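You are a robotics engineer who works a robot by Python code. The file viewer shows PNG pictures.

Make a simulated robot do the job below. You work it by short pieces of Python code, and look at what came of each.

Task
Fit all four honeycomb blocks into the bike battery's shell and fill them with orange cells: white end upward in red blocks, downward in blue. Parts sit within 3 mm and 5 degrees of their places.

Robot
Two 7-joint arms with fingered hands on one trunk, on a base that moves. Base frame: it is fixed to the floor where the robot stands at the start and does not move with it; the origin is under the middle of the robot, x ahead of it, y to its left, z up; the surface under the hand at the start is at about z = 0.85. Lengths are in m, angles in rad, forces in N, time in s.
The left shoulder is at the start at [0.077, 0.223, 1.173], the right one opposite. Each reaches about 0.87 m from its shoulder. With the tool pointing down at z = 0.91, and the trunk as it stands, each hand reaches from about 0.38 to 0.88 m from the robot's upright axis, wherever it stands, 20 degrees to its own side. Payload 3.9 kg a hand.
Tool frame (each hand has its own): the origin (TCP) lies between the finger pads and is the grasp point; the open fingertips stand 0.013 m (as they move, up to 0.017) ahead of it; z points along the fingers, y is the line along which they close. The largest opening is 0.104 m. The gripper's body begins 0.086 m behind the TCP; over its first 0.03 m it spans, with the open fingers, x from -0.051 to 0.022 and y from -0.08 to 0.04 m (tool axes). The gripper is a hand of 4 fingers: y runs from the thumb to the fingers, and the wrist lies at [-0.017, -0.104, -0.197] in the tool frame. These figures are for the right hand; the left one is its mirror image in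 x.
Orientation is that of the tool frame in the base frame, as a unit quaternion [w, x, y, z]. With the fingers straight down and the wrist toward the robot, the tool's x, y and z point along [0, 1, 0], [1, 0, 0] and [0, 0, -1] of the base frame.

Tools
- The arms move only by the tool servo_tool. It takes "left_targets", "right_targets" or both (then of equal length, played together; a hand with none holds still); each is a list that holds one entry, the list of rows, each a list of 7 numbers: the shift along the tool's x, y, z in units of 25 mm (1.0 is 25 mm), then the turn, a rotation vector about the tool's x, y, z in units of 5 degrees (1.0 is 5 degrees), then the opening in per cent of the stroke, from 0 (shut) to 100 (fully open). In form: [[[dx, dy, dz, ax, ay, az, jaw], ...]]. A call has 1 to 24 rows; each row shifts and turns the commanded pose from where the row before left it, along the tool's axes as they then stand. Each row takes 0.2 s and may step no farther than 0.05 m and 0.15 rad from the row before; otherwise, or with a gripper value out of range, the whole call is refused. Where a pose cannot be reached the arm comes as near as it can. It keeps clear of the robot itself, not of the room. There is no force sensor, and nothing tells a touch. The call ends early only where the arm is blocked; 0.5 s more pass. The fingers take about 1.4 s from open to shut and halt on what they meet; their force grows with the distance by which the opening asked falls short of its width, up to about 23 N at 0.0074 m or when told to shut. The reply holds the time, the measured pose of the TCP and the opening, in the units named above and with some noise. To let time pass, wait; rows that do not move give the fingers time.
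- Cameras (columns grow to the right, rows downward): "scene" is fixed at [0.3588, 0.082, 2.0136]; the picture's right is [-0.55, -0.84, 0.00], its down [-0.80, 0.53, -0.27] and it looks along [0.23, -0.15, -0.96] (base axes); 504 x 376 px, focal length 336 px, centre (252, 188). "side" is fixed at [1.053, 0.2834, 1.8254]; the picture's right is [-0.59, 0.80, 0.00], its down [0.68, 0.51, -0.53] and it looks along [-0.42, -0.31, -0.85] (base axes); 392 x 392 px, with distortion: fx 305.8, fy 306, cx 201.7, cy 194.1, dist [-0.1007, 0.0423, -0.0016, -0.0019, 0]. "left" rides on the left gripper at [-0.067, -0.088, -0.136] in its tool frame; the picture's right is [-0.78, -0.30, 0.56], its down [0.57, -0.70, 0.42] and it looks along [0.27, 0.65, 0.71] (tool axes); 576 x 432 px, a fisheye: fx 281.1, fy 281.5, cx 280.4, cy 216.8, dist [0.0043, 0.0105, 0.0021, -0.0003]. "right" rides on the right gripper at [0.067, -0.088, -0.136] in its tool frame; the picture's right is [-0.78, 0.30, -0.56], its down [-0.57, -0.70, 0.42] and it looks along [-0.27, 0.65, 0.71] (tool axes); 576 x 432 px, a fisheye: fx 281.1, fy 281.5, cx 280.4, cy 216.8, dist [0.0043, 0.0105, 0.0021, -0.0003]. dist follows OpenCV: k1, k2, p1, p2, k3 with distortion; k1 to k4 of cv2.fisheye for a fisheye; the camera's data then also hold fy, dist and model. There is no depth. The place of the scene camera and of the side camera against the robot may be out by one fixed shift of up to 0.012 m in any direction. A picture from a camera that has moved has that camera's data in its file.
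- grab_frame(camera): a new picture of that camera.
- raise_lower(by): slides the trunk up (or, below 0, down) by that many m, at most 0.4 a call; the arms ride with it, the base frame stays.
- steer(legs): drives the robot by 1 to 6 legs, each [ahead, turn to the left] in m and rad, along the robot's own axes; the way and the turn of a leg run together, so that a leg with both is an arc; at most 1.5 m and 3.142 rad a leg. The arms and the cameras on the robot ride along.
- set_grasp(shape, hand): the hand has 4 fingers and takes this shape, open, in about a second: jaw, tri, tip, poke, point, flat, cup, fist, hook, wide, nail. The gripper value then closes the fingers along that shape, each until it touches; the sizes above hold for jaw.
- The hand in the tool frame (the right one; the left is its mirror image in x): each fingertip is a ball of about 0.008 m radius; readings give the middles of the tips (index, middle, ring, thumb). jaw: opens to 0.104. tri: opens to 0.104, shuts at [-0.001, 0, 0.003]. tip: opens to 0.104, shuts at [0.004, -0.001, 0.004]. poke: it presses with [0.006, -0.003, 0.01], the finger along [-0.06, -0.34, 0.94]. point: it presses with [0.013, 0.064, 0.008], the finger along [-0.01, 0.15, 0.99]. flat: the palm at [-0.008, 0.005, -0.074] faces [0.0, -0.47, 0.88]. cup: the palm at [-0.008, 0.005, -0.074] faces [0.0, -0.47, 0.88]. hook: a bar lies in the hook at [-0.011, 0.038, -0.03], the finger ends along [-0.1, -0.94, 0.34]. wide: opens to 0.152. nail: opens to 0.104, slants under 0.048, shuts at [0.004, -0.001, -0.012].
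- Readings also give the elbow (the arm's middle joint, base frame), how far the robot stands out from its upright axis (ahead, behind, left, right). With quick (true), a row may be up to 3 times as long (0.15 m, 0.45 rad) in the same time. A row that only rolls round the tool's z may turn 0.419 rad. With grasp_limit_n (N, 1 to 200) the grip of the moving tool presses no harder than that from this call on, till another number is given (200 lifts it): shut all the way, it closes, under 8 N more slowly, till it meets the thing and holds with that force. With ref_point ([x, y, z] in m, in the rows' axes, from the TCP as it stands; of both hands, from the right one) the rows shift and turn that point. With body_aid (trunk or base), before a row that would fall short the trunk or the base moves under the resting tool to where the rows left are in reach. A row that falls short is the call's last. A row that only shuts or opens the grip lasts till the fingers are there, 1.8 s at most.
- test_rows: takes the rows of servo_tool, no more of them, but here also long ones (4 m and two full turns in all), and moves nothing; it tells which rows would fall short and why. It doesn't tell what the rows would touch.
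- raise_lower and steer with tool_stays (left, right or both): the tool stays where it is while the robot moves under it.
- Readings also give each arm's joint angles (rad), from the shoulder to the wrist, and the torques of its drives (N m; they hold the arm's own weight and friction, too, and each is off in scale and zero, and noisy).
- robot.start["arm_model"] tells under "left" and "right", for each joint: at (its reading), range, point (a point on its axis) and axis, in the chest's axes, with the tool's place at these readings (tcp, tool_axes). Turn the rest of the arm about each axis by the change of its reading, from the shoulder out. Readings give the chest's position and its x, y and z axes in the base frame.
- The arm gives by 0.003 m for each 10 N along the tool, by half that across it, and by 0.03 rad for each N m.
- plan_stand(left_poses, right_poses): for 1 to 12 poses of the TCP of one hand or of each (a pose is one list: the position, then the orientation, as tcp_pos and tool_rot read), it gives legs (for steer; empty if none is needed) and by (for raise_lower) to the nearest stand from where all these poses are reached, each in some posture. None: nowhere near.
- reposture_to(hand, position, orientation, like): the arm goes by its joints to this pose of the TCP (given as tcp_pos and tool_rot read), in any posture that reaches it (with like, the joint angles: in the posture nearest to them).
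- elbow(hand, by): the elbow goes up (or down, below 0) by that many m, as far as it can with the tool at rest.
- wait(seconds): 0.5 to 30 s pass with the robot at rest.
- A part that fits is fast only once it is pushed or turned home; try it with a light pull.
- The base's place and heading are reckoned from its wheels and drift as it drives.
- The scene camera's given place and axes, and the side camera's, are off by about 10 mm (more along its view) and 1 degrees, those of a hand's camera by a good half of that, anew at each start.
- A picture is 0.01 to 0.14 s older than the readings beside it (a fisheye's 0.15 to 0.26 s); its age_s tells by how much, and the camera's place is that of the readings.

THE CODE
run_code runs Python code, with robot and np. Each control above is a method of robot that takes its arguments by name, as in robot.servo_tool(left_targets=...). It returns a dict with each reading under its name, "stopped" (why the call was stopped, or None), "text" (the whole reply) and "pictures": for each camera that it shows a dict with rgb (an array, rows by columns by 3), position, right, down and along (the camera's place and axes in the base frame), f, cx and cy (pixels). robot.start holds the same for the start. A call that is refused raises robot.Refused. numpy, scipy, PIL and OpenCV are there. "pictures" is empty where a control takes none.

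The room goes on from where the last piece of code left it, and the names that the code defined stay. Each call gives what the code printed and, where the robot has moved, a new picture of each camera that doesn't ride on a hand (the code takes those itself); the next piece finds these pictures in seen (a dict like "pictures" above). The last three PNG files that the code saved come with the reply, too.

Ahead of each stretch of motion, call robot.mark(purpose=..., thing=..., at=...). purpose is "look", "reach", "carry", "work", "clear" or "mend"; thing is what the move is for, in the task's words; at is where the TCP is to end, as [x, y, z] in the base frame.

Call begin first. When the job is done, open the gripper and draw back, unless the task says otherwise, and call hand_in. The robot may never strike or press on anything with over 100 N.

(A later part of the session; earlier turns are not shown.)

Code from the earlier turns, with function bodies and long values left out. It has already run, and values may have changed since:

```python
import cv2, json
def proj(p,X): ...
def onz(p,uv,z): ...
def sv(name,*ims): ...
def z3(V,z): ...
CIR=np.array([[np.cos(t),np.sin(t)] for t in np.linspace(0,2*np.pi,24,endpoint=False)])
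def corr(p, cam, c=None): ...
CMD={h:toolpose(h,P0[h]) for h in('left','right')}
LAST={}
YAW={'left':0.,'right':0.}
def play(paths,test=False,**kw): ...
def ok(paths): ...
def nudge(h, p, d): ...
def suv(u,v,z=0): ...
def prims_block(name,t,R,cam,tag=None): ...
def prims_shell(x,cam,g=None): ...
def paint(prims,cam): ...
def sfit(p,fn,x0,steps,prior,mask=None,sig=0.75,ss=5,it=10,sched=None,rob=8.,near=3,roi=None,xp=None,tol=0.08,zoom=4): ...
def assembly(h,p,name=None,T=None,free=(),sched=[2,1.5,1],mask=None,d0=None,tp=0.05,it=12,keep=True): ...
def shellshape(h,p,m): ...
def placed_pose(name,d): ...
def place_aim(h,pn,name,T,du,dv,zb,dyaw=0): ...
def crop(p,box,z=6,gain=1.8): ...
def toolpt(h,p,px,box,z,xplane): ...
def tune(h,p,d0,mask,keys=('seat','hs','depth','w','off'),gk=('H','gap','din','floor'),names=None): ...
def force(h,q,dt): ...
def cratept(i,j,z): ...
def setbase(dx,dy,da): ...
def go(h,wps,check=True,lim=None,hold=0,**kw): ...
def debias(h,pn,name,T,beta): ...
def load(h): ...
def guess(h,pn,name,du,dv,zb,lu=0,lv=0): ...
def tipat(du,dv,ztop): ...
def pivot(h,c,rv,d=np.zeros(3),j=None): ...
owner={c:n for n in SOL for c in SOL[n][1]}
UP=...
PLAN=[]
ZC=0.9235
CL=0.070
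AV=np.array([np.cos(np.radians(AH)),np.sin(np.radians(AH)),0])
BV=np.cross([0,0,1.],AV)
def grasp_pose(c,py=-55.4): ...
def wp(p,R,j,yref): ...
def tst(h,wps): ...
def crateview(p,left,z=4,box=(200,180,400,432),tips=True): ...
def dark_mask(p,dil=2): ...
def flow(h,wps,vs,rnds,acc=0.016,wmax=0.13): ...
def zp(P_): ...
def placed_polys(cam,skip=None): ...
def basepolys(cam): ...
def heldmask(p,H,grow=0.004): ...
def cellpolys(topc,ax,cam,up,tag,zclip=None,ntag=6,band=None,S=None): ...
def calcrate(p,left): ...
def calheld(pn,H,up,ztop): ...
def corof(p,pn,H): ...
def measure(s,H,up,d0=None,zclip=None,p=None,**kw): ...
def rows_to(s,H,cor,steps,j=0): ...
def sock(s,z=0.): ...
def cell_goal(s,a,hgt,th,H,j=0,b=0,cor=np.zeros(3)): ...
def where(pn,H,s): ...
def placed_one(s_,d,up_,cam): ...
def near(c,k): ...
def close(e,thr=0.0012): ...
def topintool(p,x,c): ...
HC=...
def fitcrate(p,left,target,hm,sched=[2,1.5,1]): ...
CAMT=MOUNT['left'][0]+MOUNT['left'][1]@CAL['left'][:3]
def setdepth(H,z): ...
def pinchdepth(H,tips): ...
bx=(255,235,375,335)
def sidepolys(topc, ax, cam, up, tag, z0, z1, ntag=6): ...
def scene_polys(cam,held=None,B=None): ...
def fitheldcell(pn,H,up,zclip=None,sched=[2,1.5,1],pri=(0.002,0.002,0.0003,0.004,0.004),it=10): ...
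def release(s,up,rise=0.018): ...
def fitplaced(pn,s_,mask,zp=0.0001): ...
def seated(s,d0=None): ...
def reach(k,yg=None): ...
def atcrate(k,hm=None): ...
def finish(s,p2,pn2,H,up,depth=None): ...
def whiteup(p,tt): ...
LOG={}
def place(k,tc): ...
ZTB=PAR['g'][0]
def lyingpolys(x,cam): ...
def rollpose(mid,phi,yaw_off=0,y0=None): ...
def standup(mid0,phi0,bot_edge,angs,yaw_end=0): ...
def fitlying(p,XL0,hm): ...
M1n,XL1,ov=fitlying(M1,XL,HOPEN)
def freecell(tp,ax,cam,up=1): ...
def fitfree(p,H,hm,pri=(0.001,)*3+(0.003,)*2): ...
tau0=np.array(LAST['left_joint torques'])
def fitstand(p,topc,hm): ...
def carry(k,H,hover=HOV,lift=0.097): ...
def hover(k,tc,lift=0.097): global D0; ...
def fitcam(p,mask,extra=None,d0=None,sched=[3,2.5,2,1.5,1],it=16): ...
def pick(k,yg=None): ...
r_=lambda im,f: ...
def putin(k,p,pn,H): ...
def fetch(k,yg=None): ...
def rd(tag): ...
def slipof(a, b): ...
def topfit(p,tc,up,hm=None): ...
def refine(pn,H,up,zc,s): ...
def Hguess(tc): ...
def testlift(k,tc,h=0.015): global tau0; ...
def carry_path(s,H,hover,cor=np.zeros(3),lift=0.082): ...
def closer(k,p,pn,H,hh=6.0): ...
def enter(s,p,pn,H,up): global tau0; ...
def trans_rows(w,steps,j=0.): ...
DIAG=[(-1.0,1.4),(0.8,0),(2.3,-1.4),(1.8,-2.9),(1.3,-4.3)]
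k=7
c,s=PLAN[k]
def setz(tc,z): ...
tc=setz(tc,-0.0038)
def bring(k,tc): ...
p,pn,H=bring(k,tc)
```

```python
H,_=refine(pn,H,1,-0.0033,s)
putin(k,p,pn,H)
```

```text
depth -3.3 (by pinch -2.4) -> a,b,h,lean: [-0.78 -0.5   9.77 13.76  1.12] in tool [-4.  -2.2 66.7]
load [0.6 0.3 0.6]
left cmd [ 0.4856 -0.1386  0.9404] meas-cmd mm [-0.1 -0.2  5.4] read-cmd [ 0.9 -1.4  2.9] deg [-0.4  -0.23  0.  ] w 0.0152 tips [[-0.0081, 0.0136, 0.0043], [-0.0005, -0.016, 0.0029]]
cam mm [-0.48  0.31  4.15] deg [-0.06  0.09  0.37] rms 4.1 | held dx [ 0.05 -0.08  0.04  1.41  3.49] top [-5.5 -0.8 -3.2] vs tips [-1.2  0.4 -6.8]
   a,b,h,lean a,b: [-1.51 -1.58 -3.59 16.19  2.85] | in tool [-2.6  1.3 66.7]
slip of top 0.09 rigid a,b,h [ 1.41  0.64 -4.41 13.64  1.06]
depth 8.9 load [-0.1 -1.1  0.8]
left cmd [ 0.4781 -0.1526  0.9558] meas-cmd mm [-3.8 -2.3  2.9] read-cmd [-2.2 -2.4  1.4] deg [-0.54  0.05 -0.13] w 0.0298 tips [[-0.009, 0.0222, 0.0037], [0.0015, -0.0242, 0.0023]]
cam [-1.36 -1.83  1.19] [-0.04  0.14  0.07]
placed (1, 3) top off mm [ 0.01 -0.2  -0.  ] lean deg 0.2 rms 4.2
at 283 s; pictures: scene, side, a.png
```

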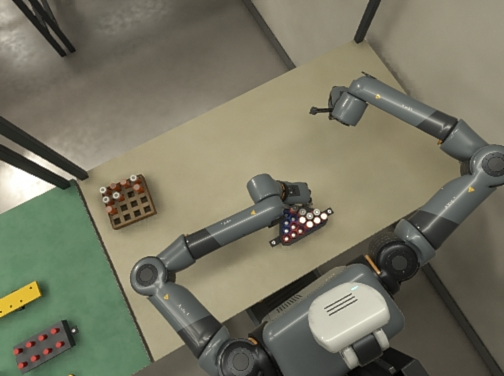

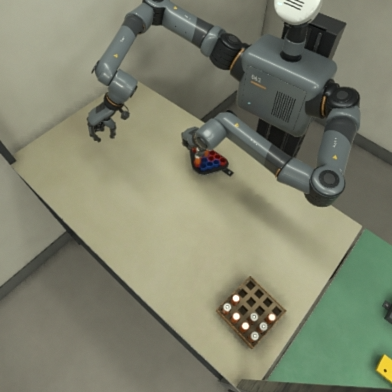

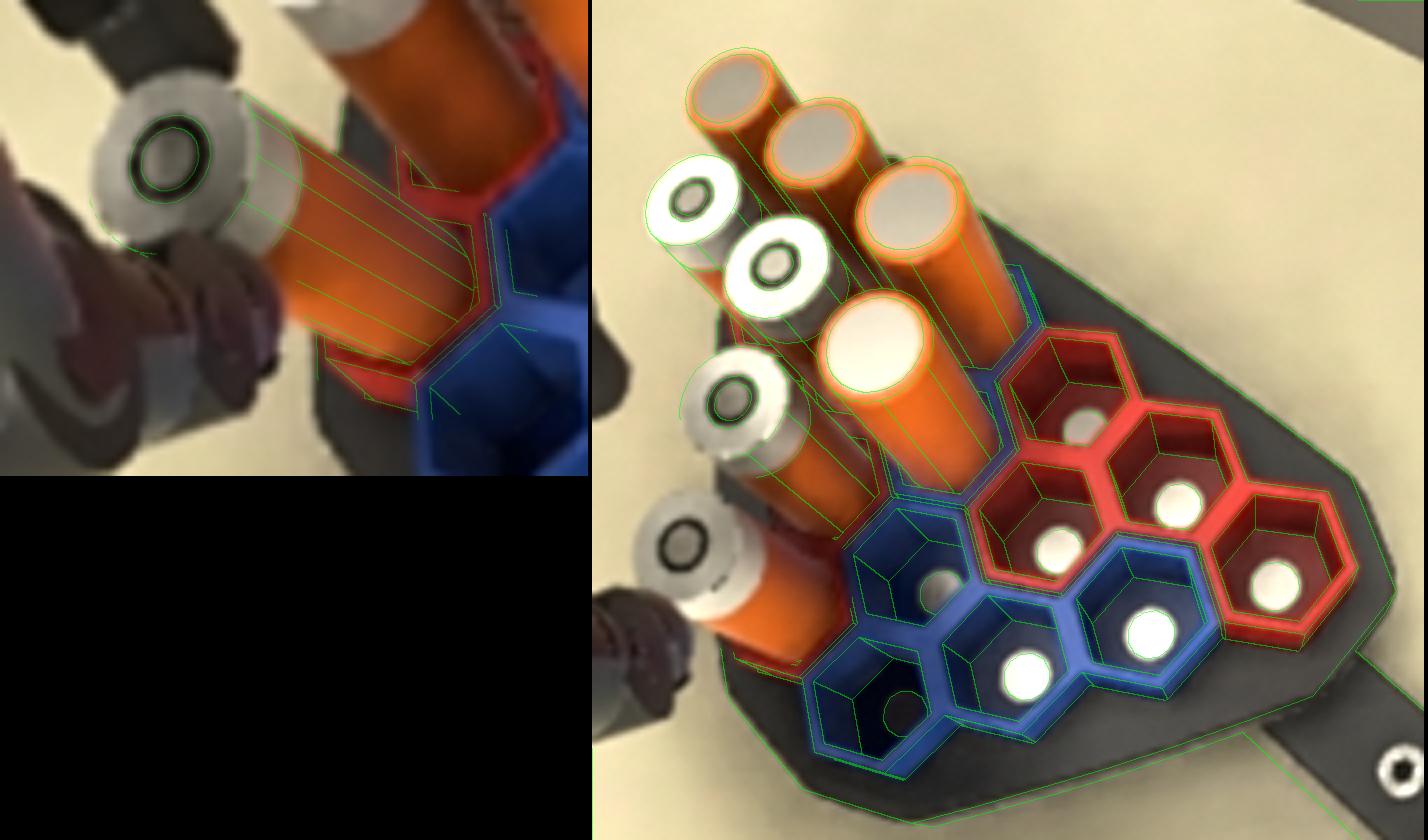

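```python
def fitcrate(p,left,target,hm,sched=[2.5,2,1.5,1]):
    def fn(x):
        q=corr(nudge('left',p,x[:6]),'left'); cam=q['position']; L=[]
        for c in sorted(left,key=lambda c:-np.linalg.norm((cratept(*c,0)-cam)[:2])):
            t=cratept(*c,ZC)+(np.r_[x[6:8],0] if c==target else 0); L+=cellpolys(t,np.array([0,0,1.]),cam,UP[c],'c%d%d'%c,zclip=ZC-0.028,ntag=2)
        return q,L
    q=corr(p,'left'); keep=np.zeros((432,576),np.uint8)
    for c in left: cv2.fillConvexPoly(keep,cv2.convexHull(np.round(proj(q,np.vstack([cratept(*c,z)+z3(CIR*0.0135,0) for z in (ZC,ZC-0.014)]))).astype(np.int32)),1)
    rz=p.get('rz',LAST['left_tcp_pos'][2]-CMD['left'][0][2]); p['rz']=rz
    x0=np.r_[0.0003,-0.0002,-0.0015+0.45*rz,-0.0015,0,0.002,0,0]
    x,cov,rms,ov=sfit(p,fn,x0,[2.5e-4]*3+[0.002]*3+[2.5e-4]*2,[0.001,0.001,0.00012]+[0.001]*3+[0.0005]*2,mask=keep*hm,sched=sched,it=12,ss=4)
    t,R=nudge('left',p,x[:6])['tool']; tt=R.T@(cratept(*target,ZC)+np.r_[x[6:8],0]-t)
    print('crate fit mm',(x[:3]*1e3).round(2),'deg',np.degrees(x[3:6]).round(2),'cell',(x[6:]*1e3).round(2),'rms',round(float(rms),1),'| top in tool',(tt*1e3).round(1))
    return tt,x,ov
def pick(k,yg=None):
    c,s=PLAN[k]; reach(k,yg); pg,tt,e,ov=atcrate(k); u,col=whiteup(pg,tt); print('white up?',u,col,'wanted',int(owner[s].startswith('red')))
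    LOG[k]=dict(pg=pg,og=ov,e=e); assert u==UP[c]==int(owner[s].startswith('red')) and np.linalg.norm(e)<0.005
    close(e*0.65,thr=0.001); pc,tc,_,ov=atcrate(k,HC); LOG[k].update(pc=pc,tc=tc,oc=ov); assert np.abs(tc-[-0.0043,-0.001,-0.0048]).max()<0.002
    return tc
GC=np.array([0.0,-0.0004,-0.0019]); COR=np.array([0.0008,0.0,0.0036])
k=8; c,s=PLAN[k]; tc=pick(k); sl=testlift(k,tc); p,pn,H=bring(k,tc)
```

```text
rows 19
left cmd [0.8457 0.3257 0.9207] meas-cmd mm [-2.8  0.2  0.6] read-cmd [-1.   0.  -0.2] deg [-0.08 -0.36 -0.11] w 0.0299 tips [[-0.009, 0.0222, 0.0037], [0.0015, -0.0242, 0.0023]]
crate fit mm [-0.3   1.11 -1.17] deg [-0.33 -0.13  0.17] cell [-0.09 -0.12] rms 5.0 | top in tool [-5.9 -0.5 -3.7]
hand off its aim mm [0.12 1.17 1.03] tool [-0.95  0.7   1.03]
white up? 1 [123. 112.  93.] wanted 1
closed w 0.0189 [[-0.0077, 0.0141, 0.0044], [0.0, -0.0178, 0.0028]]
left cmd [0.8456 0.3249 0.92  ] meas-cmd mm [-2.5  1.1  0.8] read-cmd [-0.7  0.8  0.1] deg [-0.07 -0.38 -0.12] w 0.0189 tips [[-0.0077, 0.0141, 0.0044], [0.0, -0.0178, 0.0028]]
crate fit mm [-0.51  1.04 -0.96] deg [-0.39 -0.11  0.17] cell [-0.61  0.5 ] rms 5.0 | top in tool [-4.9 -1.7 -4.1]
hand off its aim mm [ 0.31 -0.38  0.58] tool [ 0.07 -0.49  0.58]
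lifted t 290.6 w 0.0162 [[-7.7, 14.1, 4.4], [11.6, -3.5, -56.5], [30.3, -5.3, -64.5], [1.3, -17.7, 3.4]] None
load [ 0.  -0.  -0.3]
slip down, across [-1.31 -0.01] top [-4.4 -0.9 -4.1]
acc 0.014
rows 22
left cmd [ 0.4156 -0.1215  0.9536] meas-cmd mm [-0.5  0.6  4.9] read-cmd [-0.6  1.3  2.9] deg [-0.45 -0.27 -0.3 ] w 0.0165 tips [[-0.0077, 0.0141, 0.0044], [-0.0002, -0.017, 0.0033]]
cam mm [0.21 1.53 2.79] deg [-0.26  0.64  0.17] rms 4.0 | held dx [-0.12  1.54  0.04  0.48  0.62] top [-4.9 -0.4 -4.1] vs tips [-0.9  1.  -7.9]
   a,b,h,lean a,b: [-1.54  1.44  9.17 14.74 -0.02] | in tool [-4.3 -1.4 65.9]
depth -4.1 (by pinch -4.9) -> a,b,h,lean: [-1.52  1.45  9.18 14.73 -0.01] in tool [-4.3 -1.4 65.9]
cor [-1.21  0.71  3.66]
top since the lift check [-0.52  0.44  0.  ]
at 296 s; pictures: scene, side, a.png
```

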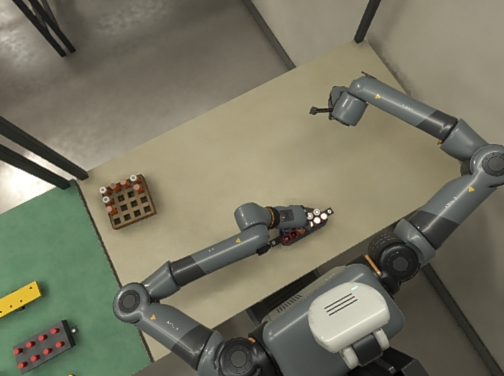

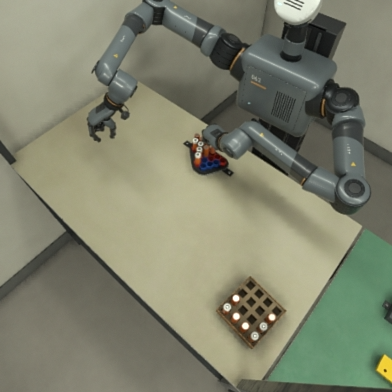

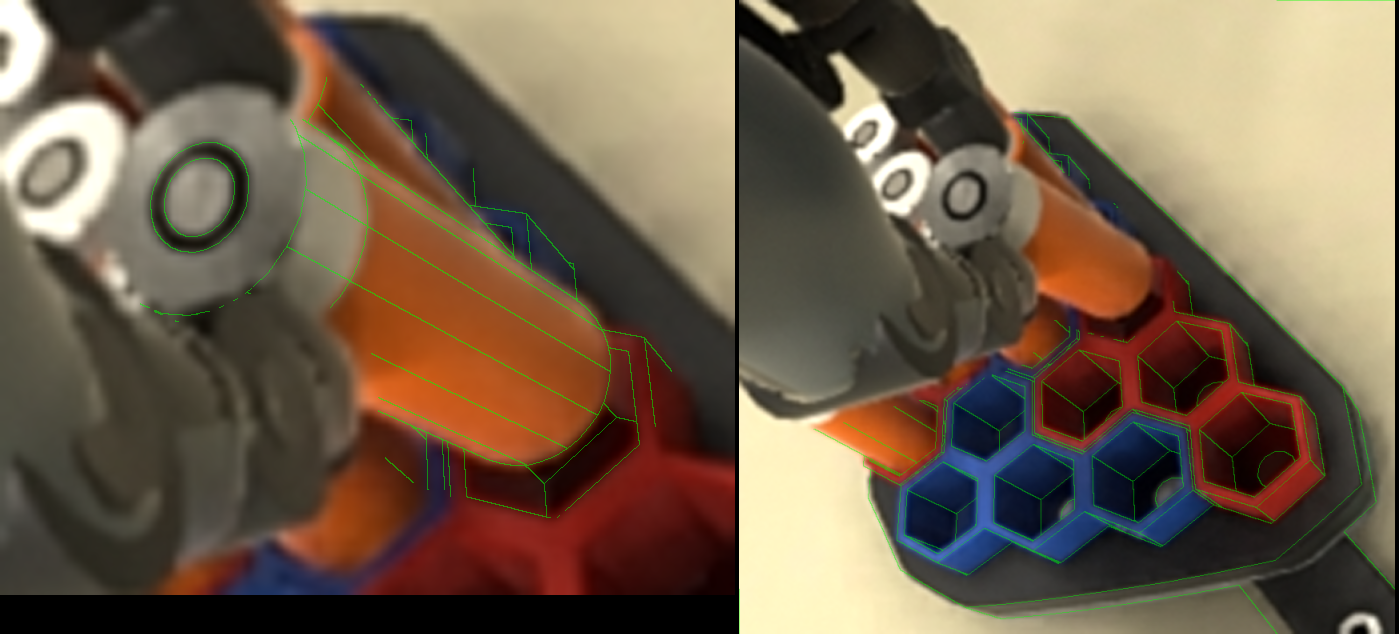

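```python
putin(k,p,pn,H)
```

```text
load [0.7 0.1 0.6]
left cmd [ 0.418  -0.1197  0.9402] meas-cmd mm [0.5 0.5 3.3] read-cmd [ 1.6 -1.4  1. ] deg [-0.58 -0.14 -0.33] w 0.0158 tips [[-0.0077, 0.0141, 0.0044], [-0.0002, -0.017, 0.0033]]
cam mm [-0.33  0.08  3.1 ] deg [-0.04 -0.02  0.28] rms 3.8 | held dx [ 0.41 -0.46 -0.08 -0.92  2.65] top [-4.5 -0.9 -4.2] vs tips [-0.5  0.5 -8. ]
   a,b,h,lean a,b: [-1.41 -0.9  -3.99 16.9  -0.02] | in tool [-5.2  1.3 65.8]
slip of top 0.62 rigid a,b,h [ 1.26 -1.15 -4.82 14.17  0.42]
depth 8.1 load [-0.9 -1.   1.7]
left cmd [ 0.4082 -0.1325  0.957 ] meas-cmd mm [0.6 0.4 4. ] read-cmd [0.3 0.4 2.4] deg [-0.16  0.19 -0.35] w 0.0314 tips [[-0.01, 0.0216, 0.0036], [0.0001, -0.0238, 0.0031]]
cam [-0.76 -1.37  3.61] [ 0.23 -0.27  0.4 ]
placed (2, 0) top off mm [-0.52 -0.31 -0.01] lean deg 0.6 rms 4.1
at 301 s; pictures: scene, side, a.png
```

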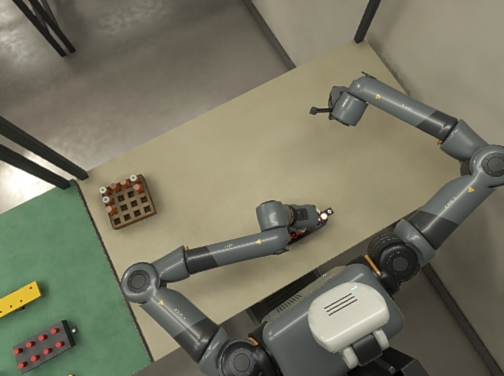

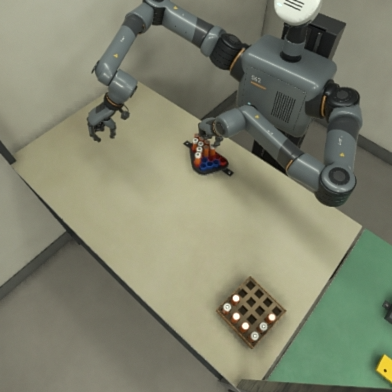

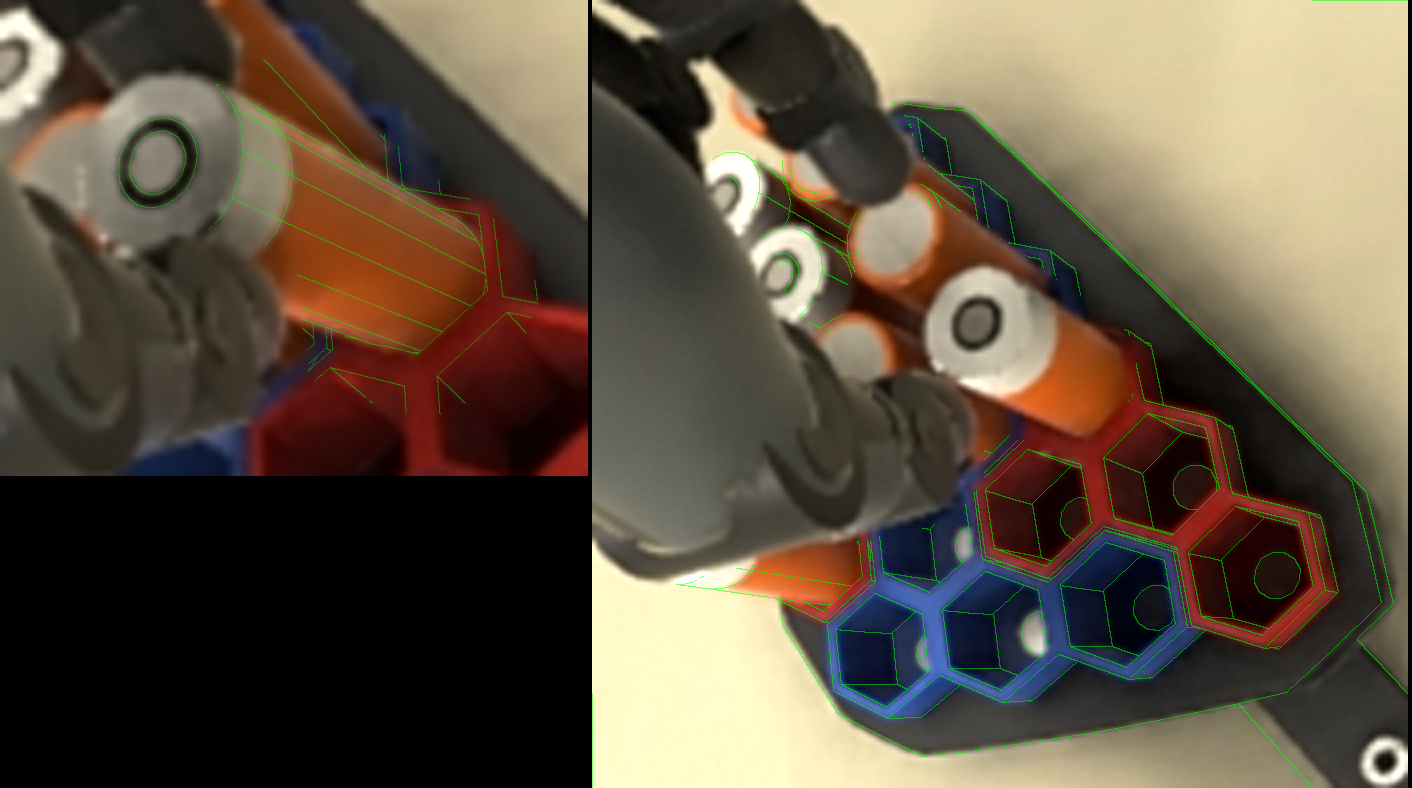

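```python
ab=lambda v:(np.array([v@AV,v@BV,v[2]])*1e3).round(2)
for k_ in range(4,9):
    L=LOG[k_]; H_=L['H']; print(k_,'hover',ab(corof(L['p'],L['pn'],H_)),'entered',ab(corof(L['p2'],L['pn2'],H_)),'cmd move',ab(L['p2']['tool'][0]-L['p']['tool'][0]),'| meas',ab(L['p']['meas'][0]-L['p']['tool'][0]),ab(L['p2']['meas'][0]-L['p2']['tool'][0]))
```

```text
4 hover [ 0.3  -0.72  1.82] entered [ 0.11 -1.22  2.07] cmd move [  1.42   0.11 -12.46] | meas [ 1.38 -0.46  3.2 ] [ 0.37 -0.4   4.09]
5 hover [-0.16 -0.52  2.82] entered [0.03 0.33 4.17] cmd move [  2.7    1.69 -13.59] | meas [ 1.25 -0.82  3.44] [0.8  0.27 4.35]
6 hover [ 2.24 -1.43  3.98] entered [ 0.63 -0.58  4.49] cmd move [ 2.38  0.88 -9.  ] | meas [ 2.13 -1.03  4.7 ] [1.36 0.21 4.5 ]
7 hover [-0.34 -0.53  4.41] entered [-0.23  0.12  4.3 ] cmd move [  2.08   0.48 -14.07] | meas [-0.94  0.41  4.51] [-0.2  -0.05  5.42]
8 hover [-0.1   1.4   3.66] entered [-0.15 -0.22  3.15] cmd move [  2.82  -0.97 -13.48] | meas [0.21 0.7  4.92] [ 0.7  -0.13  3.3 ]
at 301 s; pictures: none, as the robot has not moved
```

```python
CM=np.array([0.1,-0.3,3.7])
def trans_rows(w,steps,j=0.):
    p,R=CMD['left']; return [(p+(AV*(a-w[0])+BV*(0.0-w[1])+np.array([0,0,h-w[2]]))/1000,R,j,YAW['left']) for a,h in steps]
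def enter(s,p,pn,H,up):
    global tau0
    w=where(pn,H,s); assert abs(w[0])<4.5 and abs(w[1])<3.5 and 3.3<w[2]<14
    ch=ab(corof(p,pn,H)); w=w.copy(); w[:3]+=(CM-ch)*[0.7,0.7,0.3]; print('expected a,b,h',w[:3].round(2))
    pre=[((w[0]-2.6)/3,(w[2]*0.55+1.4*0.45)),(-1.3,3.0)] if w[2]>6.5 else [(-1.3,(w[2]+1.4)/2)]
    pth=trans_rows(w,pre+DIAG); ok({'left':pth}); tau0=np.array(LAST['left_joint torques'])
    play({'left':pth+[pth[-1]]}); F=load('left'); print('load',F.round(1))
    p2,pn2,H2,ov,ov2=measure(s,H,up,d0=pn['d'],pri=(0.002,0.002,0.0001,0.002,0.002))
    slip=np.linalg.norm((H2[0]+H2[1]*CL-H[0]-H[1]*CL)[:2]); w2=where(pn2,H,s); print('slip of top',round(slip*1e3,2),'rigid a,b,h',w2.round(2),'cor',ab(corof(p2,pn2,H)))
    return p2,pn2,H2,ov2,(F[2]<3 and slip<0.0009 and w2[2]<-2.6)
DIAG=[(-1.1,1.4),(0.6,0),(2.0,-1.4),(1.6,-2.9),(1.1,-4.3)]
COR=AV*0.0003-BV*0.0003+np.array([0,0,0.0036]); GC=np.array([0.0,0.0,-0.0017])
k=9; c,s=PLAN[k]; tc=pick(k); sl=testlift(k,tc); p,pn,H=bring(k,tc)
```

```text
rows 19
left cmd [0.8168 0.3672 0.9205] meas-cmd mm [0.6 2.6 0. ] read-cmd [ 0.9  0.9 -0.8] deg [ 0.11 -0.18 -0.02] w 0.0314 tips [[-0.01, 0.0216, 0.0036], [0.0001, -0.0238, 0.0031]]
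crate fit mm [ 0.77  2.16 -1.87] deg [-0.18 -0.03  0.15] cell [0.11 0.28] rms 4.7 | top in tool [-6.8 -0.7 -4.7]
hand off its aim mm [ 0.81  1.66 -0.03] tool [-1.77  0.52 -0.03]
white up? 0 [114.  50.   9.] wanted 0
closed w 0.0164 [[-0.008, 0.0155, 0.003], [0.0009, -0.0163, 0.0031]]
left cmd [0.8163 0.3661 0.9205] meas-cmd mm [-0.8  2.1  1.5] read-cmd [-0.1  1.9 -0.5] deg [ 0.15 -0.27 -0.  ] w 0.0164 tips [[-0.008, 0.0155, 0.003], [0.0009, -0.0163, 0.0031]]
crate fit mm [ 0.43  1.75 -1.3 ] deg [-0.23 -0.02  0.1 ] cell [ 0.92 -0.2 ] rms 4.1 | top in tool [-4.8 -0.1 -4.1]
hand off its aim mm [-0.93  0.54  0.58] tool [0.23 1.05 0.58]
lifted t 308.6 w 0.016 [[-8.0, 15.5, 3.0], [10.8, -3.4, -57.5], [30.2, -5.2, -64.0], [0.9, -16.3, 3.1]] None
load [ 0.   0.3 -0.5]
slip down, across [0.23 0.05] top [-4.7 -0.2 -4.1]
acc 0.012
rows 22
left cmd [ 0.4631 -0.1239  0.9534] meas-cmd mm [-1.4  0.1  4.1] read-cmd [-0.3 -0.   2.7] deg [-0.16 -0.05 -0.07] w 0.0174 tips [[-0.008, 0.0155, 0.003], [0.0, -0.0164, 0.0024]]
cam mm [0.47 1.04 3.42] deg [-0.25  0.3   0.14] rms 4.1 | held dx [ 0.21  0.7  -0.01  0.81 -1.41] top [-4.4  0.3 -4. ] vs tips [-0.4  0.7 -6.7]
   a,b,h,lean a,b: [ 0.88  0.08  9.05 13.58  0.01] | in tool [-3.8 -1.9 66. ]
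depth -4.0 (by pinch -4.0) -> a,b,h,lean: [ 0.97 -0.04  9.02 13.51  0.2 ] in tool [-3.6 -1.9 66. ]
cor [-0.1   0.27  4.  ]
top since the lift check [0.2  0.31 0.  ]
at 314 s; pictures: scene, side, a.png
```

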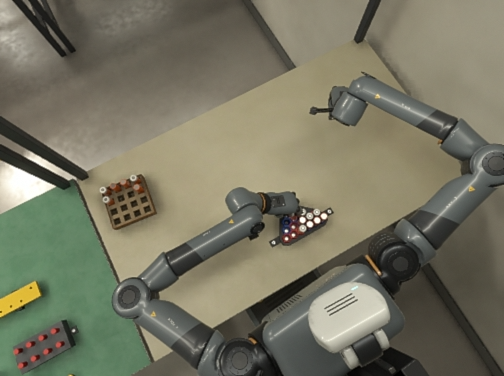

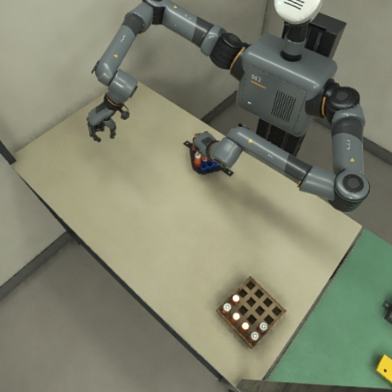

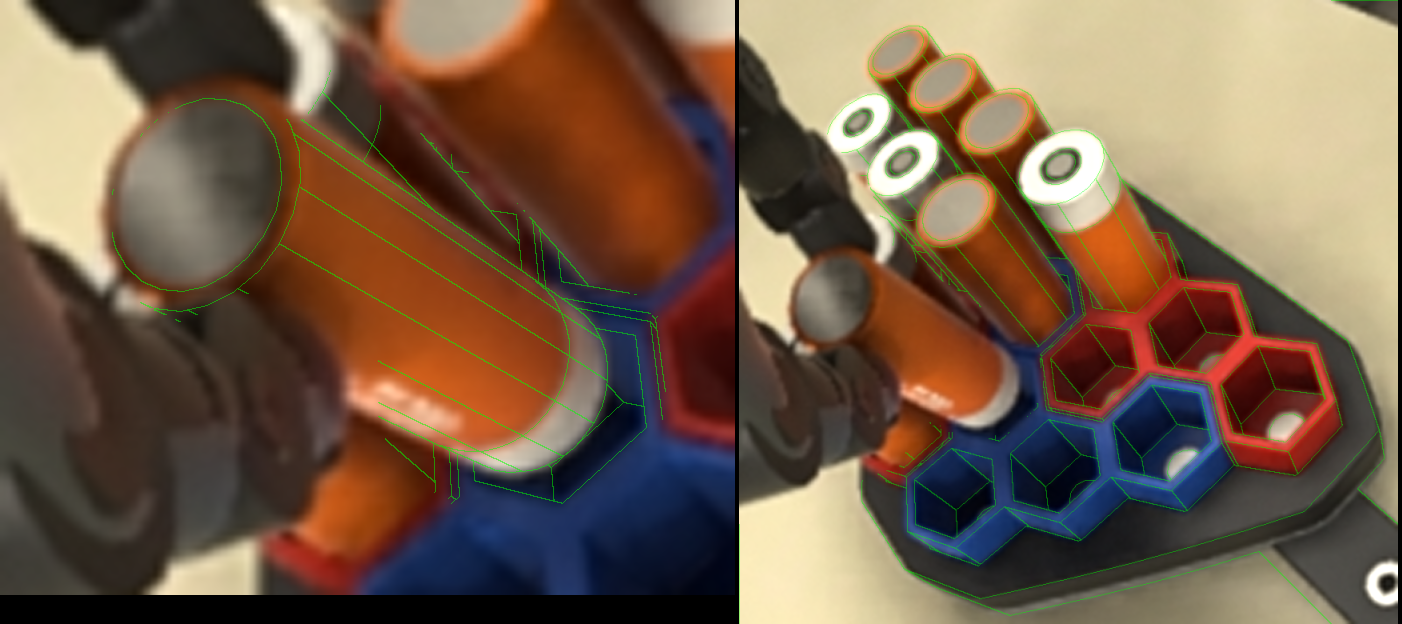

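```python
putin(k,p,pn,H)
```

```text
expected a,b,h [ 0.93 -0.42  8.93]
load [-0.7 -0.   2.2]
left cmd [ 0.4628 -0.1235  0.9402] meas-cmd mm [0.3 0.5 4.6] read-cmd [-0.  -2.   3.8] deg [-0.45 -0.13 -0.07] w 0.0174 tips [[-0.008, 0.0155, 0.003], [0.0, -0.0164, 0.0024]]
cam mm [0.55 1.2  5.07] deg [-0.16  0.01  0.24] rms 4.1 | held dx [ 0.18 -0.14  0.01  0.14  1.64] top [-4.3  0.1 -4. ] vs tips [-0.3  0.5 -6.7]
   a,b,h,lean a,b: [ 0.44 -0.73 -2.55 14.69  0.71] | in tool [-3.5 -0.3 66. ]
slip of top 0.23 rigid a,b,h [ 1.95 -0.2  -2.92 13.27  0.39] cor [ 0.97 -0.34  5.29]
depth 8.2 load [ 0.4 -1.1  0.3]
left cmd [ 0.4539 -0.1365  0.9548] meas-cmd mm [2.  1.  5.3] read-cmd [1.5 0.1 3.6] deg [-0.39  0.01 -0.28] w 0.0313 tips [[-0.0086, 0.0221, 0.004], [-0.0003, -0.0245, 0.003]]
cam [1.89 1.18 4.39] [-0.11  0.22  0.06]
placed (1, 2) top off mm [-0.68 -0.58 -0.05] lean deg 0.9 rms 4.5
at 319 s; pictures: scene, side, a.png
```

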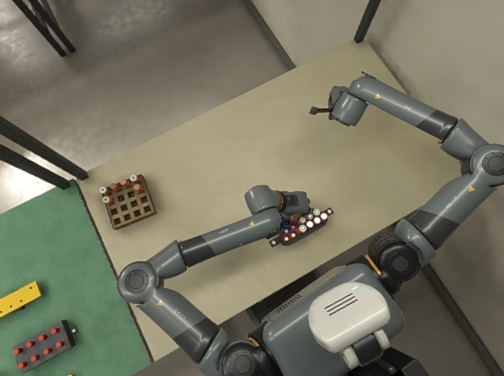

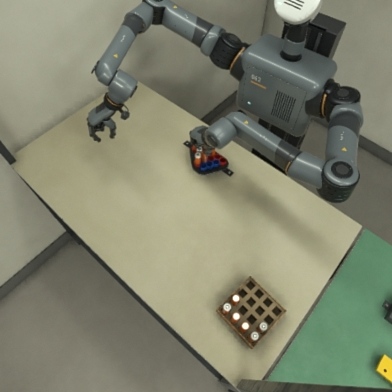

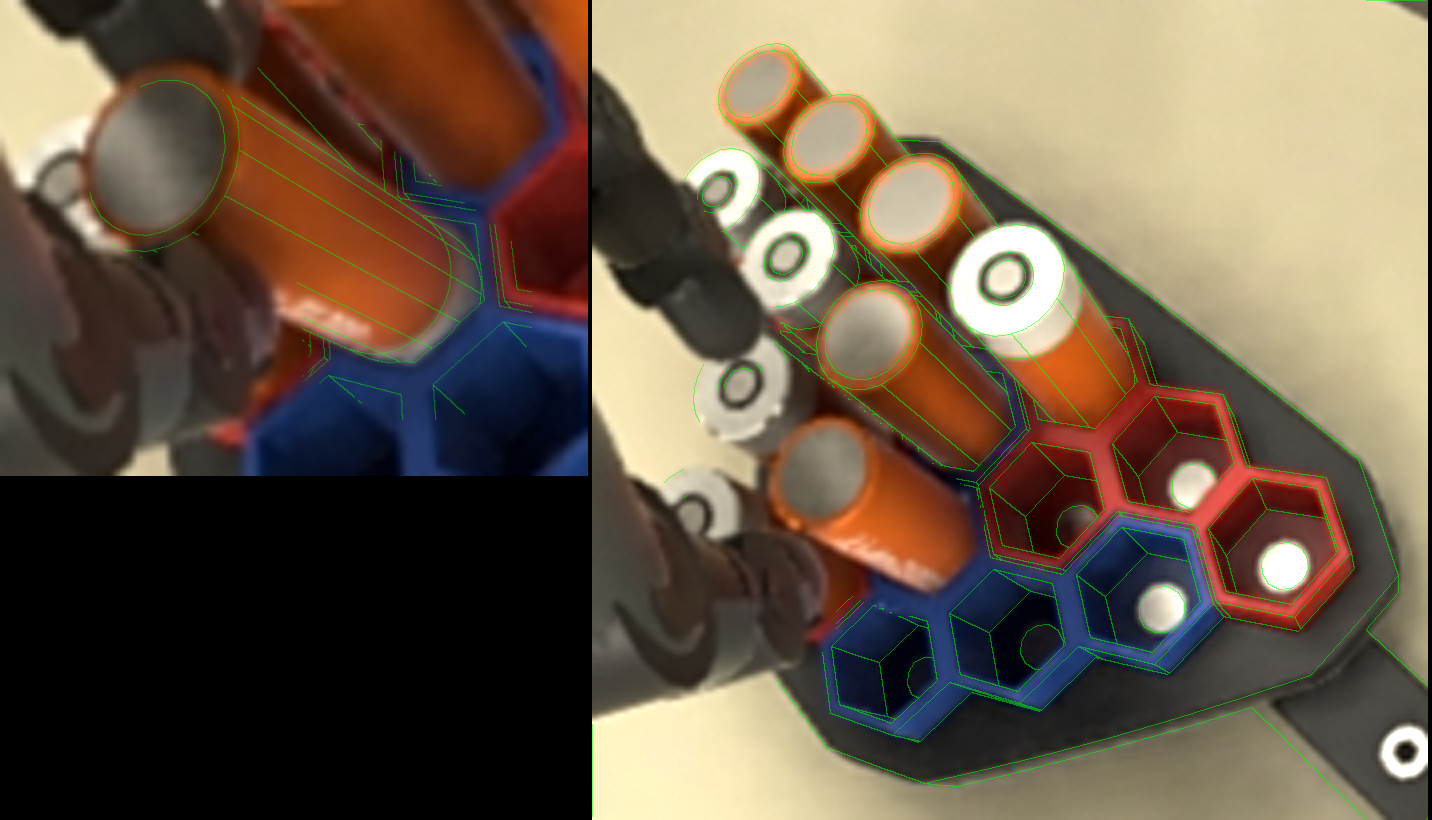

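```python
def carry_path(s,H,hover,cor=np.zeros(3),lift=0.045):
    p=CMD['left'][0]; y=YAW['left']; tailw=[cell_goal(s,50,58,hover[2],H,cor=cor),cell_goal(s,*hover,H,cor=cor)]
    for acc in (0.008,0.009,0.01,0.012,0.014):
        pth=flow('left',[(p+[0,0,lift],y,0)]+tailw,[0.022,0.044,0.026],[(0.022,0.04),(0.05,0.03)],acc=acc)
        if len(pth)<=22: break
    print('acc',acc); return pth
def bring(k,tc,lift=0.046):
    c,s=PLAN[k]; sl=LOG[k]['sl']; assert sl[0]<1.3 and abs(sl[1])<1.6
    tc=np.array(tc); tc[2]+=max(0,sl[0])/1000*0.6
    p,pn,H,ov,ov2=hover(k,tc,lift=lift); tp=H[0]+H[1]*CL; d=(tp-setz(LOG[k]['tb'],tp[2]))*1e3; print('top since the lift check',d.round(2)); LOG[k].update(ocam=ov,oh=ov2)
    sv('a.png',ov2,r_(ov,0.8)); assert np.abs(d).max()<1.8
    return p,pn,H
# clearance of each remaining cell's way from the cells still in the crate
for k_ in range(10,16):
    a_=cratept(*PLAN[k_][0],0)[:2]; b_=(sock(PLAN[k_][1])+AV*0.05)[:2]; u=(b_-a_)/np.linalg.norm(b_-a_)
    print(k_,[round(float(np.linalg.norm((cratept(*c_,0)[:2]-a_)-u*max(0,(cratept(*c_,0)[:2]-a_)@u)))*1e3) for c_,_ in PLAN[k_+1:]])
print('crate wall top',onz(corr(M1n,'left'),[(384,209)],ZTB)[0].round(4),[onz(corr(M1n,'left'),[(393,179)],z)[0].round(4).tolist() for z in (0.88,0.885,0.89)])
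CM=np.array([0.25,-0.3,4.0]); COR=AV*0.0003-BV*0.0003+np.array([0,0,0.0039]); GC=np.array([0.0002,0.0012,-0.0017])
k=10; c,s=PLAN[k]; tc=pick(k); sl=testlift(k,tc)
sv('a.png',crop(LOG[k]['pc'],bx,6,1.4),crop(LOG[k]['pl'],bx,6,1.4))
```

```text
10 [56, 87, 68, 49, 36]
11 [36, 51, 80, 114]
12 [36, 72, 108]
13 [36, 72]
14 [36]
15 []
crate wall top [0.7335 0.2476 0.8517] [[0.7397, 0.2459, 0.88], [0.7351, 0.2483, 0.885], [0.7306, 0.2506, 0.89]]
rows 19
left cmd [0.852  0.3595 0.9205] meas-cmd mm [-0.7  0.8  1.3] read-cmd [0.6 0.8 0. ] deg [ 0.03 -0.21 -0.02] w 0.0312 tips [[-0.0086, 0.0221, 0.004], [-0.0003, -0.0245, 0.003]]
crate fit mm [ 0.2   1.26 -1.25] deg [-0.25 -0.07  0.11] cell [ 0.08 -0.37] rms 4.5 | top in tool [-5.1 -1.2 -4.1]
hand off its aim mm [0.12 0.07 0.65] tool [-0.13 -0.04  0.65]
white up? 1 [127. 116.  97.] wanted 1
closed w 0.0172 [[-0.0084, 0.0134, 0.0039], [0.001, -0.0182, 0.0017]]
left cmd [0.852  0.3595 0.9205] meas-cmd mm [-0.6  0.9  1.3] read-cmd [0.8 0.9 0.1] deg [ 0.02 -0.2  -0.03] w 0.0172 tips [[-0.0084, 0.0134, 0.0039], [0.001, -0.0182, 0.0017]]
crate fit mm [ 0.1   1.71 -1.15] deg [-0.34 -0.1   0.21] cell [-0.   0.6] rms 4.2 | top in tool [-4.7 -1.7 -3.9]
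hand off its aim mm [ 0.19 -0.56  0.82] tool [ 0.28 -0.52  0.82]
lifted t 326.4 w 0.0166 [[-8.0, 12.8, 3.3], [11.1, -1.8, -57.0], [29.6, -4.7, -63.8], [1.2, -18.2, 2.7]] None
load [ 0.1  0.4 -1. ]
slip down, across [ 0.61 -0.31] top [-5.2 -2.2 -3.9]
at 326 s; pictures: scene, side, a.png
```

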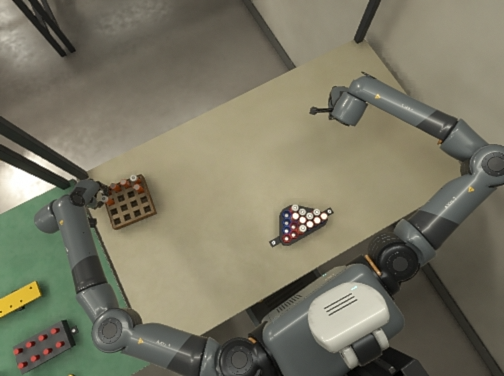

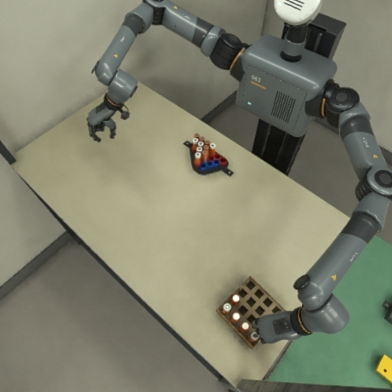

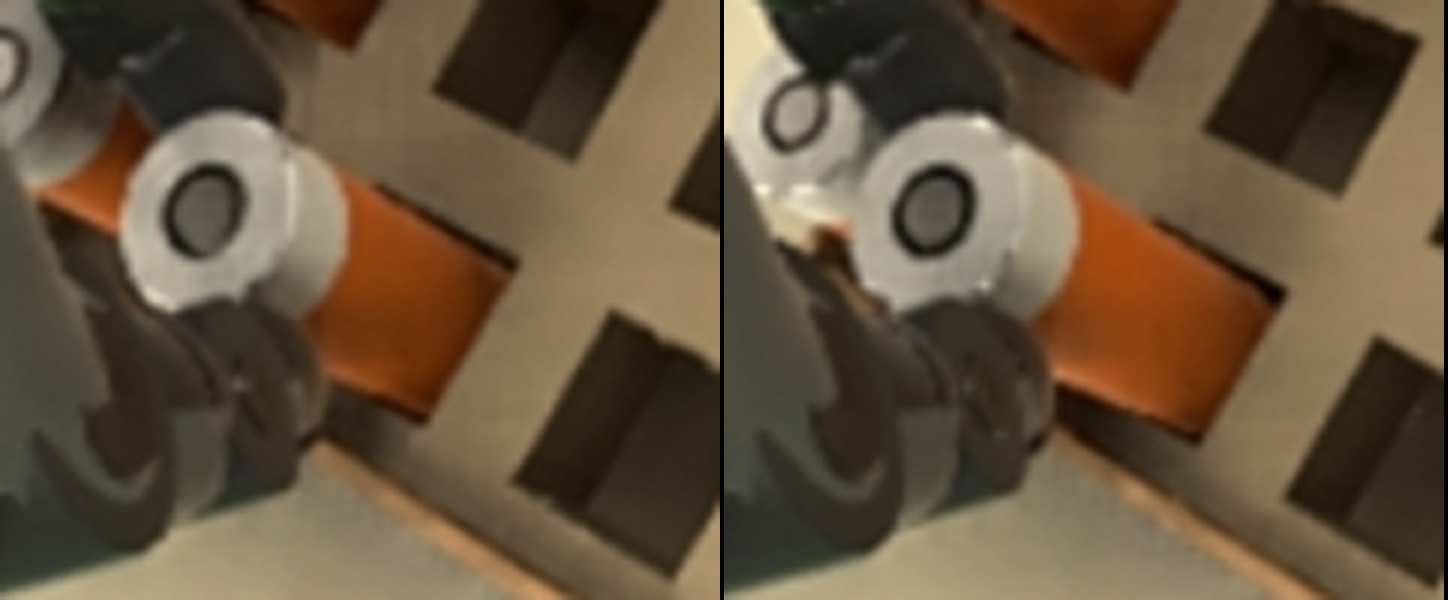

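```python
p,pn,H=bring(k,tc,lift=0.05)
```

```text
acc 0.009
rows 22
left cmd [ 0.4403 -0.1098  0.9539] meas-cmd mm [-2.4  1.4  5. ] read-cmd [-0.6  0.   3.9] deg [-0.56 -0.32 -0.05] w 0.0148 tips [[-0.008, 0.0128, 0.0033], [-0.0008, -0.0178, 0.0031]]
cam mm [0.01 3.18 5.1 ] deg [-0.25  0.5   0.09] rms 4.1 | held dx [-1.2   0.21  0.01 -0.41 -0.24] top [-5.7 -1.8 -3.5] vs tips [-1.3  0.7 -6.7]
   a,b,h,lean a,b: [ 0.69  3.12 10.91 14.97  0.3 ] | in tool [-4.9 -2.3 66.5]
depth -3.5 (by pinch -3.9) -> a,b,h,lean: [ 0.72  3.17 10.91 14.95  0.26] in tool [-5.  -2.3 66.5]
cor [-1.17  2.46  5.84]
top since the lift check [-0.7   0.15  0.  ]
at 331 s; pictures: scene, side, a.png
```

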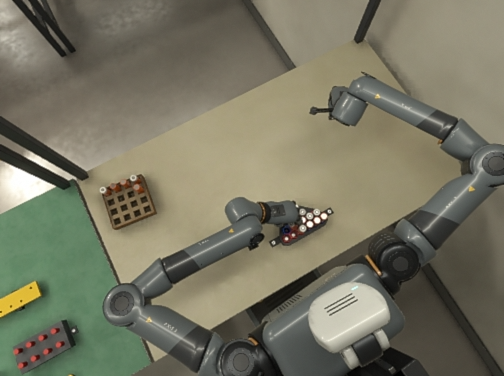

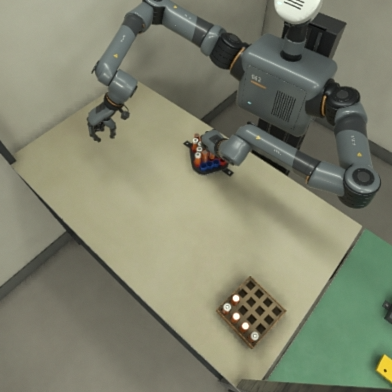

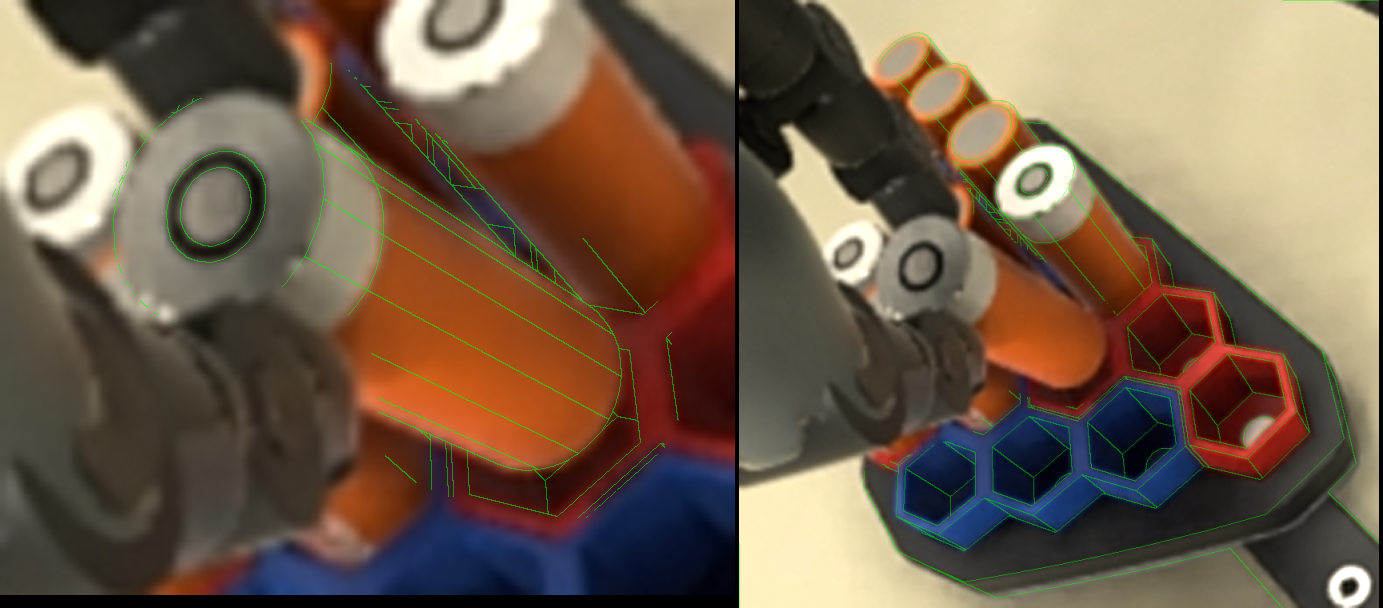

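```python
def closer(k,p,pn,H,hh=5.8):
    c,s=PLAN[k]; w=where(pn,H,s).copy(); w[:3]+=(CM-ab(corof(p,pn,H)))*[0.6,0.6,0.3]
    pth=trans_rows(w,[(w[0]*0.5-0.5,w[2]*0.5+hh*0.5),(-1.0,hh)]); ok({'left':pth}); play({'left':pth+[pth[-1]]*2})
    p2,pn2,H2,ov,ov2=measure(s,H,UP[c],d0=pn['d'],pri=(0.002,0.002,0.00005,0.004,0.004)); print('cor',ab(corof(p2,pn2,H2))); return p2,pn2,H2,ov2
p,pn,H,ov2=closer(k,p,pn,H)
sv('a.png',ov2)
```

```text
left cmd [ 0.441  -0.1116  0.9494] meas-cmd mm [-1.1  1.1  5.8] read-cmd [0.2 0.4 3.3] deg [-0.6  -0.34 -0.08] w 0.0148 tips [[-0.008, 0.0128, 0.0033], [-0.0008, -0.0178, 0.0031]]
cam mm [0.17 2.18 4.57] deg [-0.2   0.44  0.1 ] rms 4.1 | held dx [-0.06 -0.01  0.    0.32  0.16] top [-5.8 -1.8 -3.5] vs tips [-1.4  0.7 -6.7]
   a,b,h,lean a,b: [-0.95  0.46  5.73 14.93  0.62] | in tool [-4.7 -2.1 66.5]
cor [0.81 1.58 5.2 ]
at 332 s; pictures: scene, side, a.png
```

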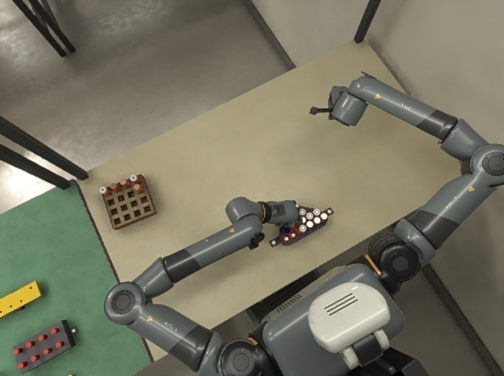

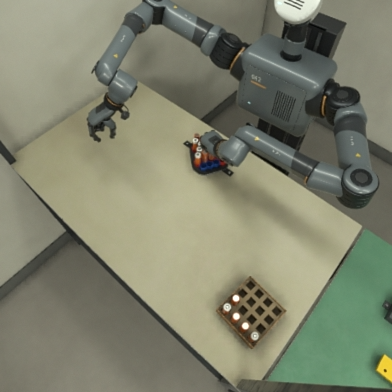

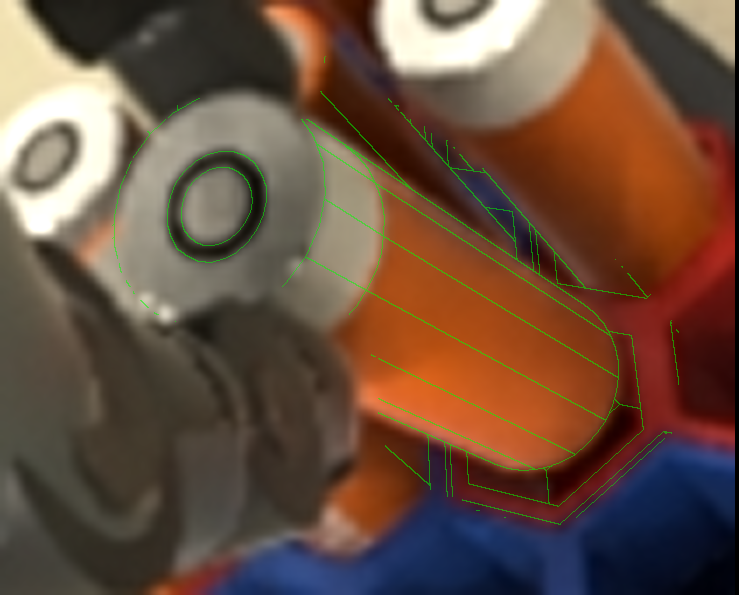

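```python
BL=[0.4,0.35,0.2]
def enter(s,p,pn,H,up):
    global tau0
    w=where(pn,H,s); assert abs(w[0])<4.5 and abs(w[1])<3.5 and 3.3<w[2]<14
    ch=ab(corof(p,pn,H)); w=w.copy(); w[:3]+=(CM-ch)*(np.array([0.6,0.6,0.3]) if w[2]>6.8 else np.array(BL)); print('expected a,b,h',w[:3].round(2))
    pre=[((w[0]-2.6)/3,(w[2]*0.55+1.4*0.45)),(-1.3,3.0)] if w[2]>6.5 else [(-1.3,(w[2]+1.4)/2)]
    pth=trans_rows(w,pre+DIAG); ok({'left':pth}); tau0=np.array(LAST['left_joint torques'])
    play({'left':pth+[pth[-1]]}); F=load('left'); print('load',F.round(1))
    p2,pn2,H2,ov,ov2=measure(s,H,up,d0=pn['d'],pri=(0.002,0.002,0.0001,0.002,0.002))
    slip=np.linalg.norm((H2[0]+H2[1]*CL-H[0]-H[1]*CL)[:2]); w2=where(pn2,H,s); print('slip of top',round(slip*1e3,2),'rigid a,b,h',w2.round(2),'cor',ab(corof(p2,pn2,H)))
    return p2,pn2,H2,ov2,(F[2]<3 and slip<0.0009 and w2[2]<-2.6)
putin(k,p,pn,H); print(LAST['left_joint angles'],LAST['left_elbow'])
```

```text
expected a,b,h [-1.17 -0.19  5.49]
load [ 0.4 -0.3  0.8]
left cmd [ 0.4421 -0.1096  0.9396] meas-cmd mm [-1.1  1.2  5.5] read-cmd [-0.1 -1.1  3.3] deg [-0.6  -0.39 -0.07] w 0.016 tips [[-0.008, 0.0128, 0.0033], [0.0011, -0.0169, 0.0018]]
cam mm [-0.44  1.32  5.29] deg [-0.04  0.32  0.09] rms 4.0 | held dx [0.29 0.11 0.06 1.8  2.26] top [-5.5 -1.7 -3.5] vs tips [-2.   0.4 -6. ]
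   a,b,h,lean a,b: [-0.92 -1.62 -3.19 16.14  2.24] | in tool [-2.9  0.1 66.5]
slip of top 0.31 rigid a,b,h [ 0.79  0.67 -3.65 14.73  0.62] cor [0.28 1.59 5.61]
depth 8.7 load [-0.1 -2.   1.7]
left cmd [ 0.4342 -0.1239  0.9545] meas-cmd mm [0.7 0.8 6.6] read-cmd [ 0.2 -1.1  4.9] deg [-0.18  0.03 -0.2 ] w 0.0307 tips [[-0.0086, 0.0237, 0.0035], [0.0005, -0.0247, 0.0031]]
cam [-0.18  0.05  5.86] [ 0.04 -0.08  0.12]
placed (1, 1) top off mm [ 0.26 -0.07 -0.1 ] lean deg 0.3 rms 4.2
[1.587, 0.777, -1.449, 2.304, 1.695, -0.71, -0.143] [0.4929, 0.3172, 1.2298]
at 337 s; pictures: scene, side, a.png
```

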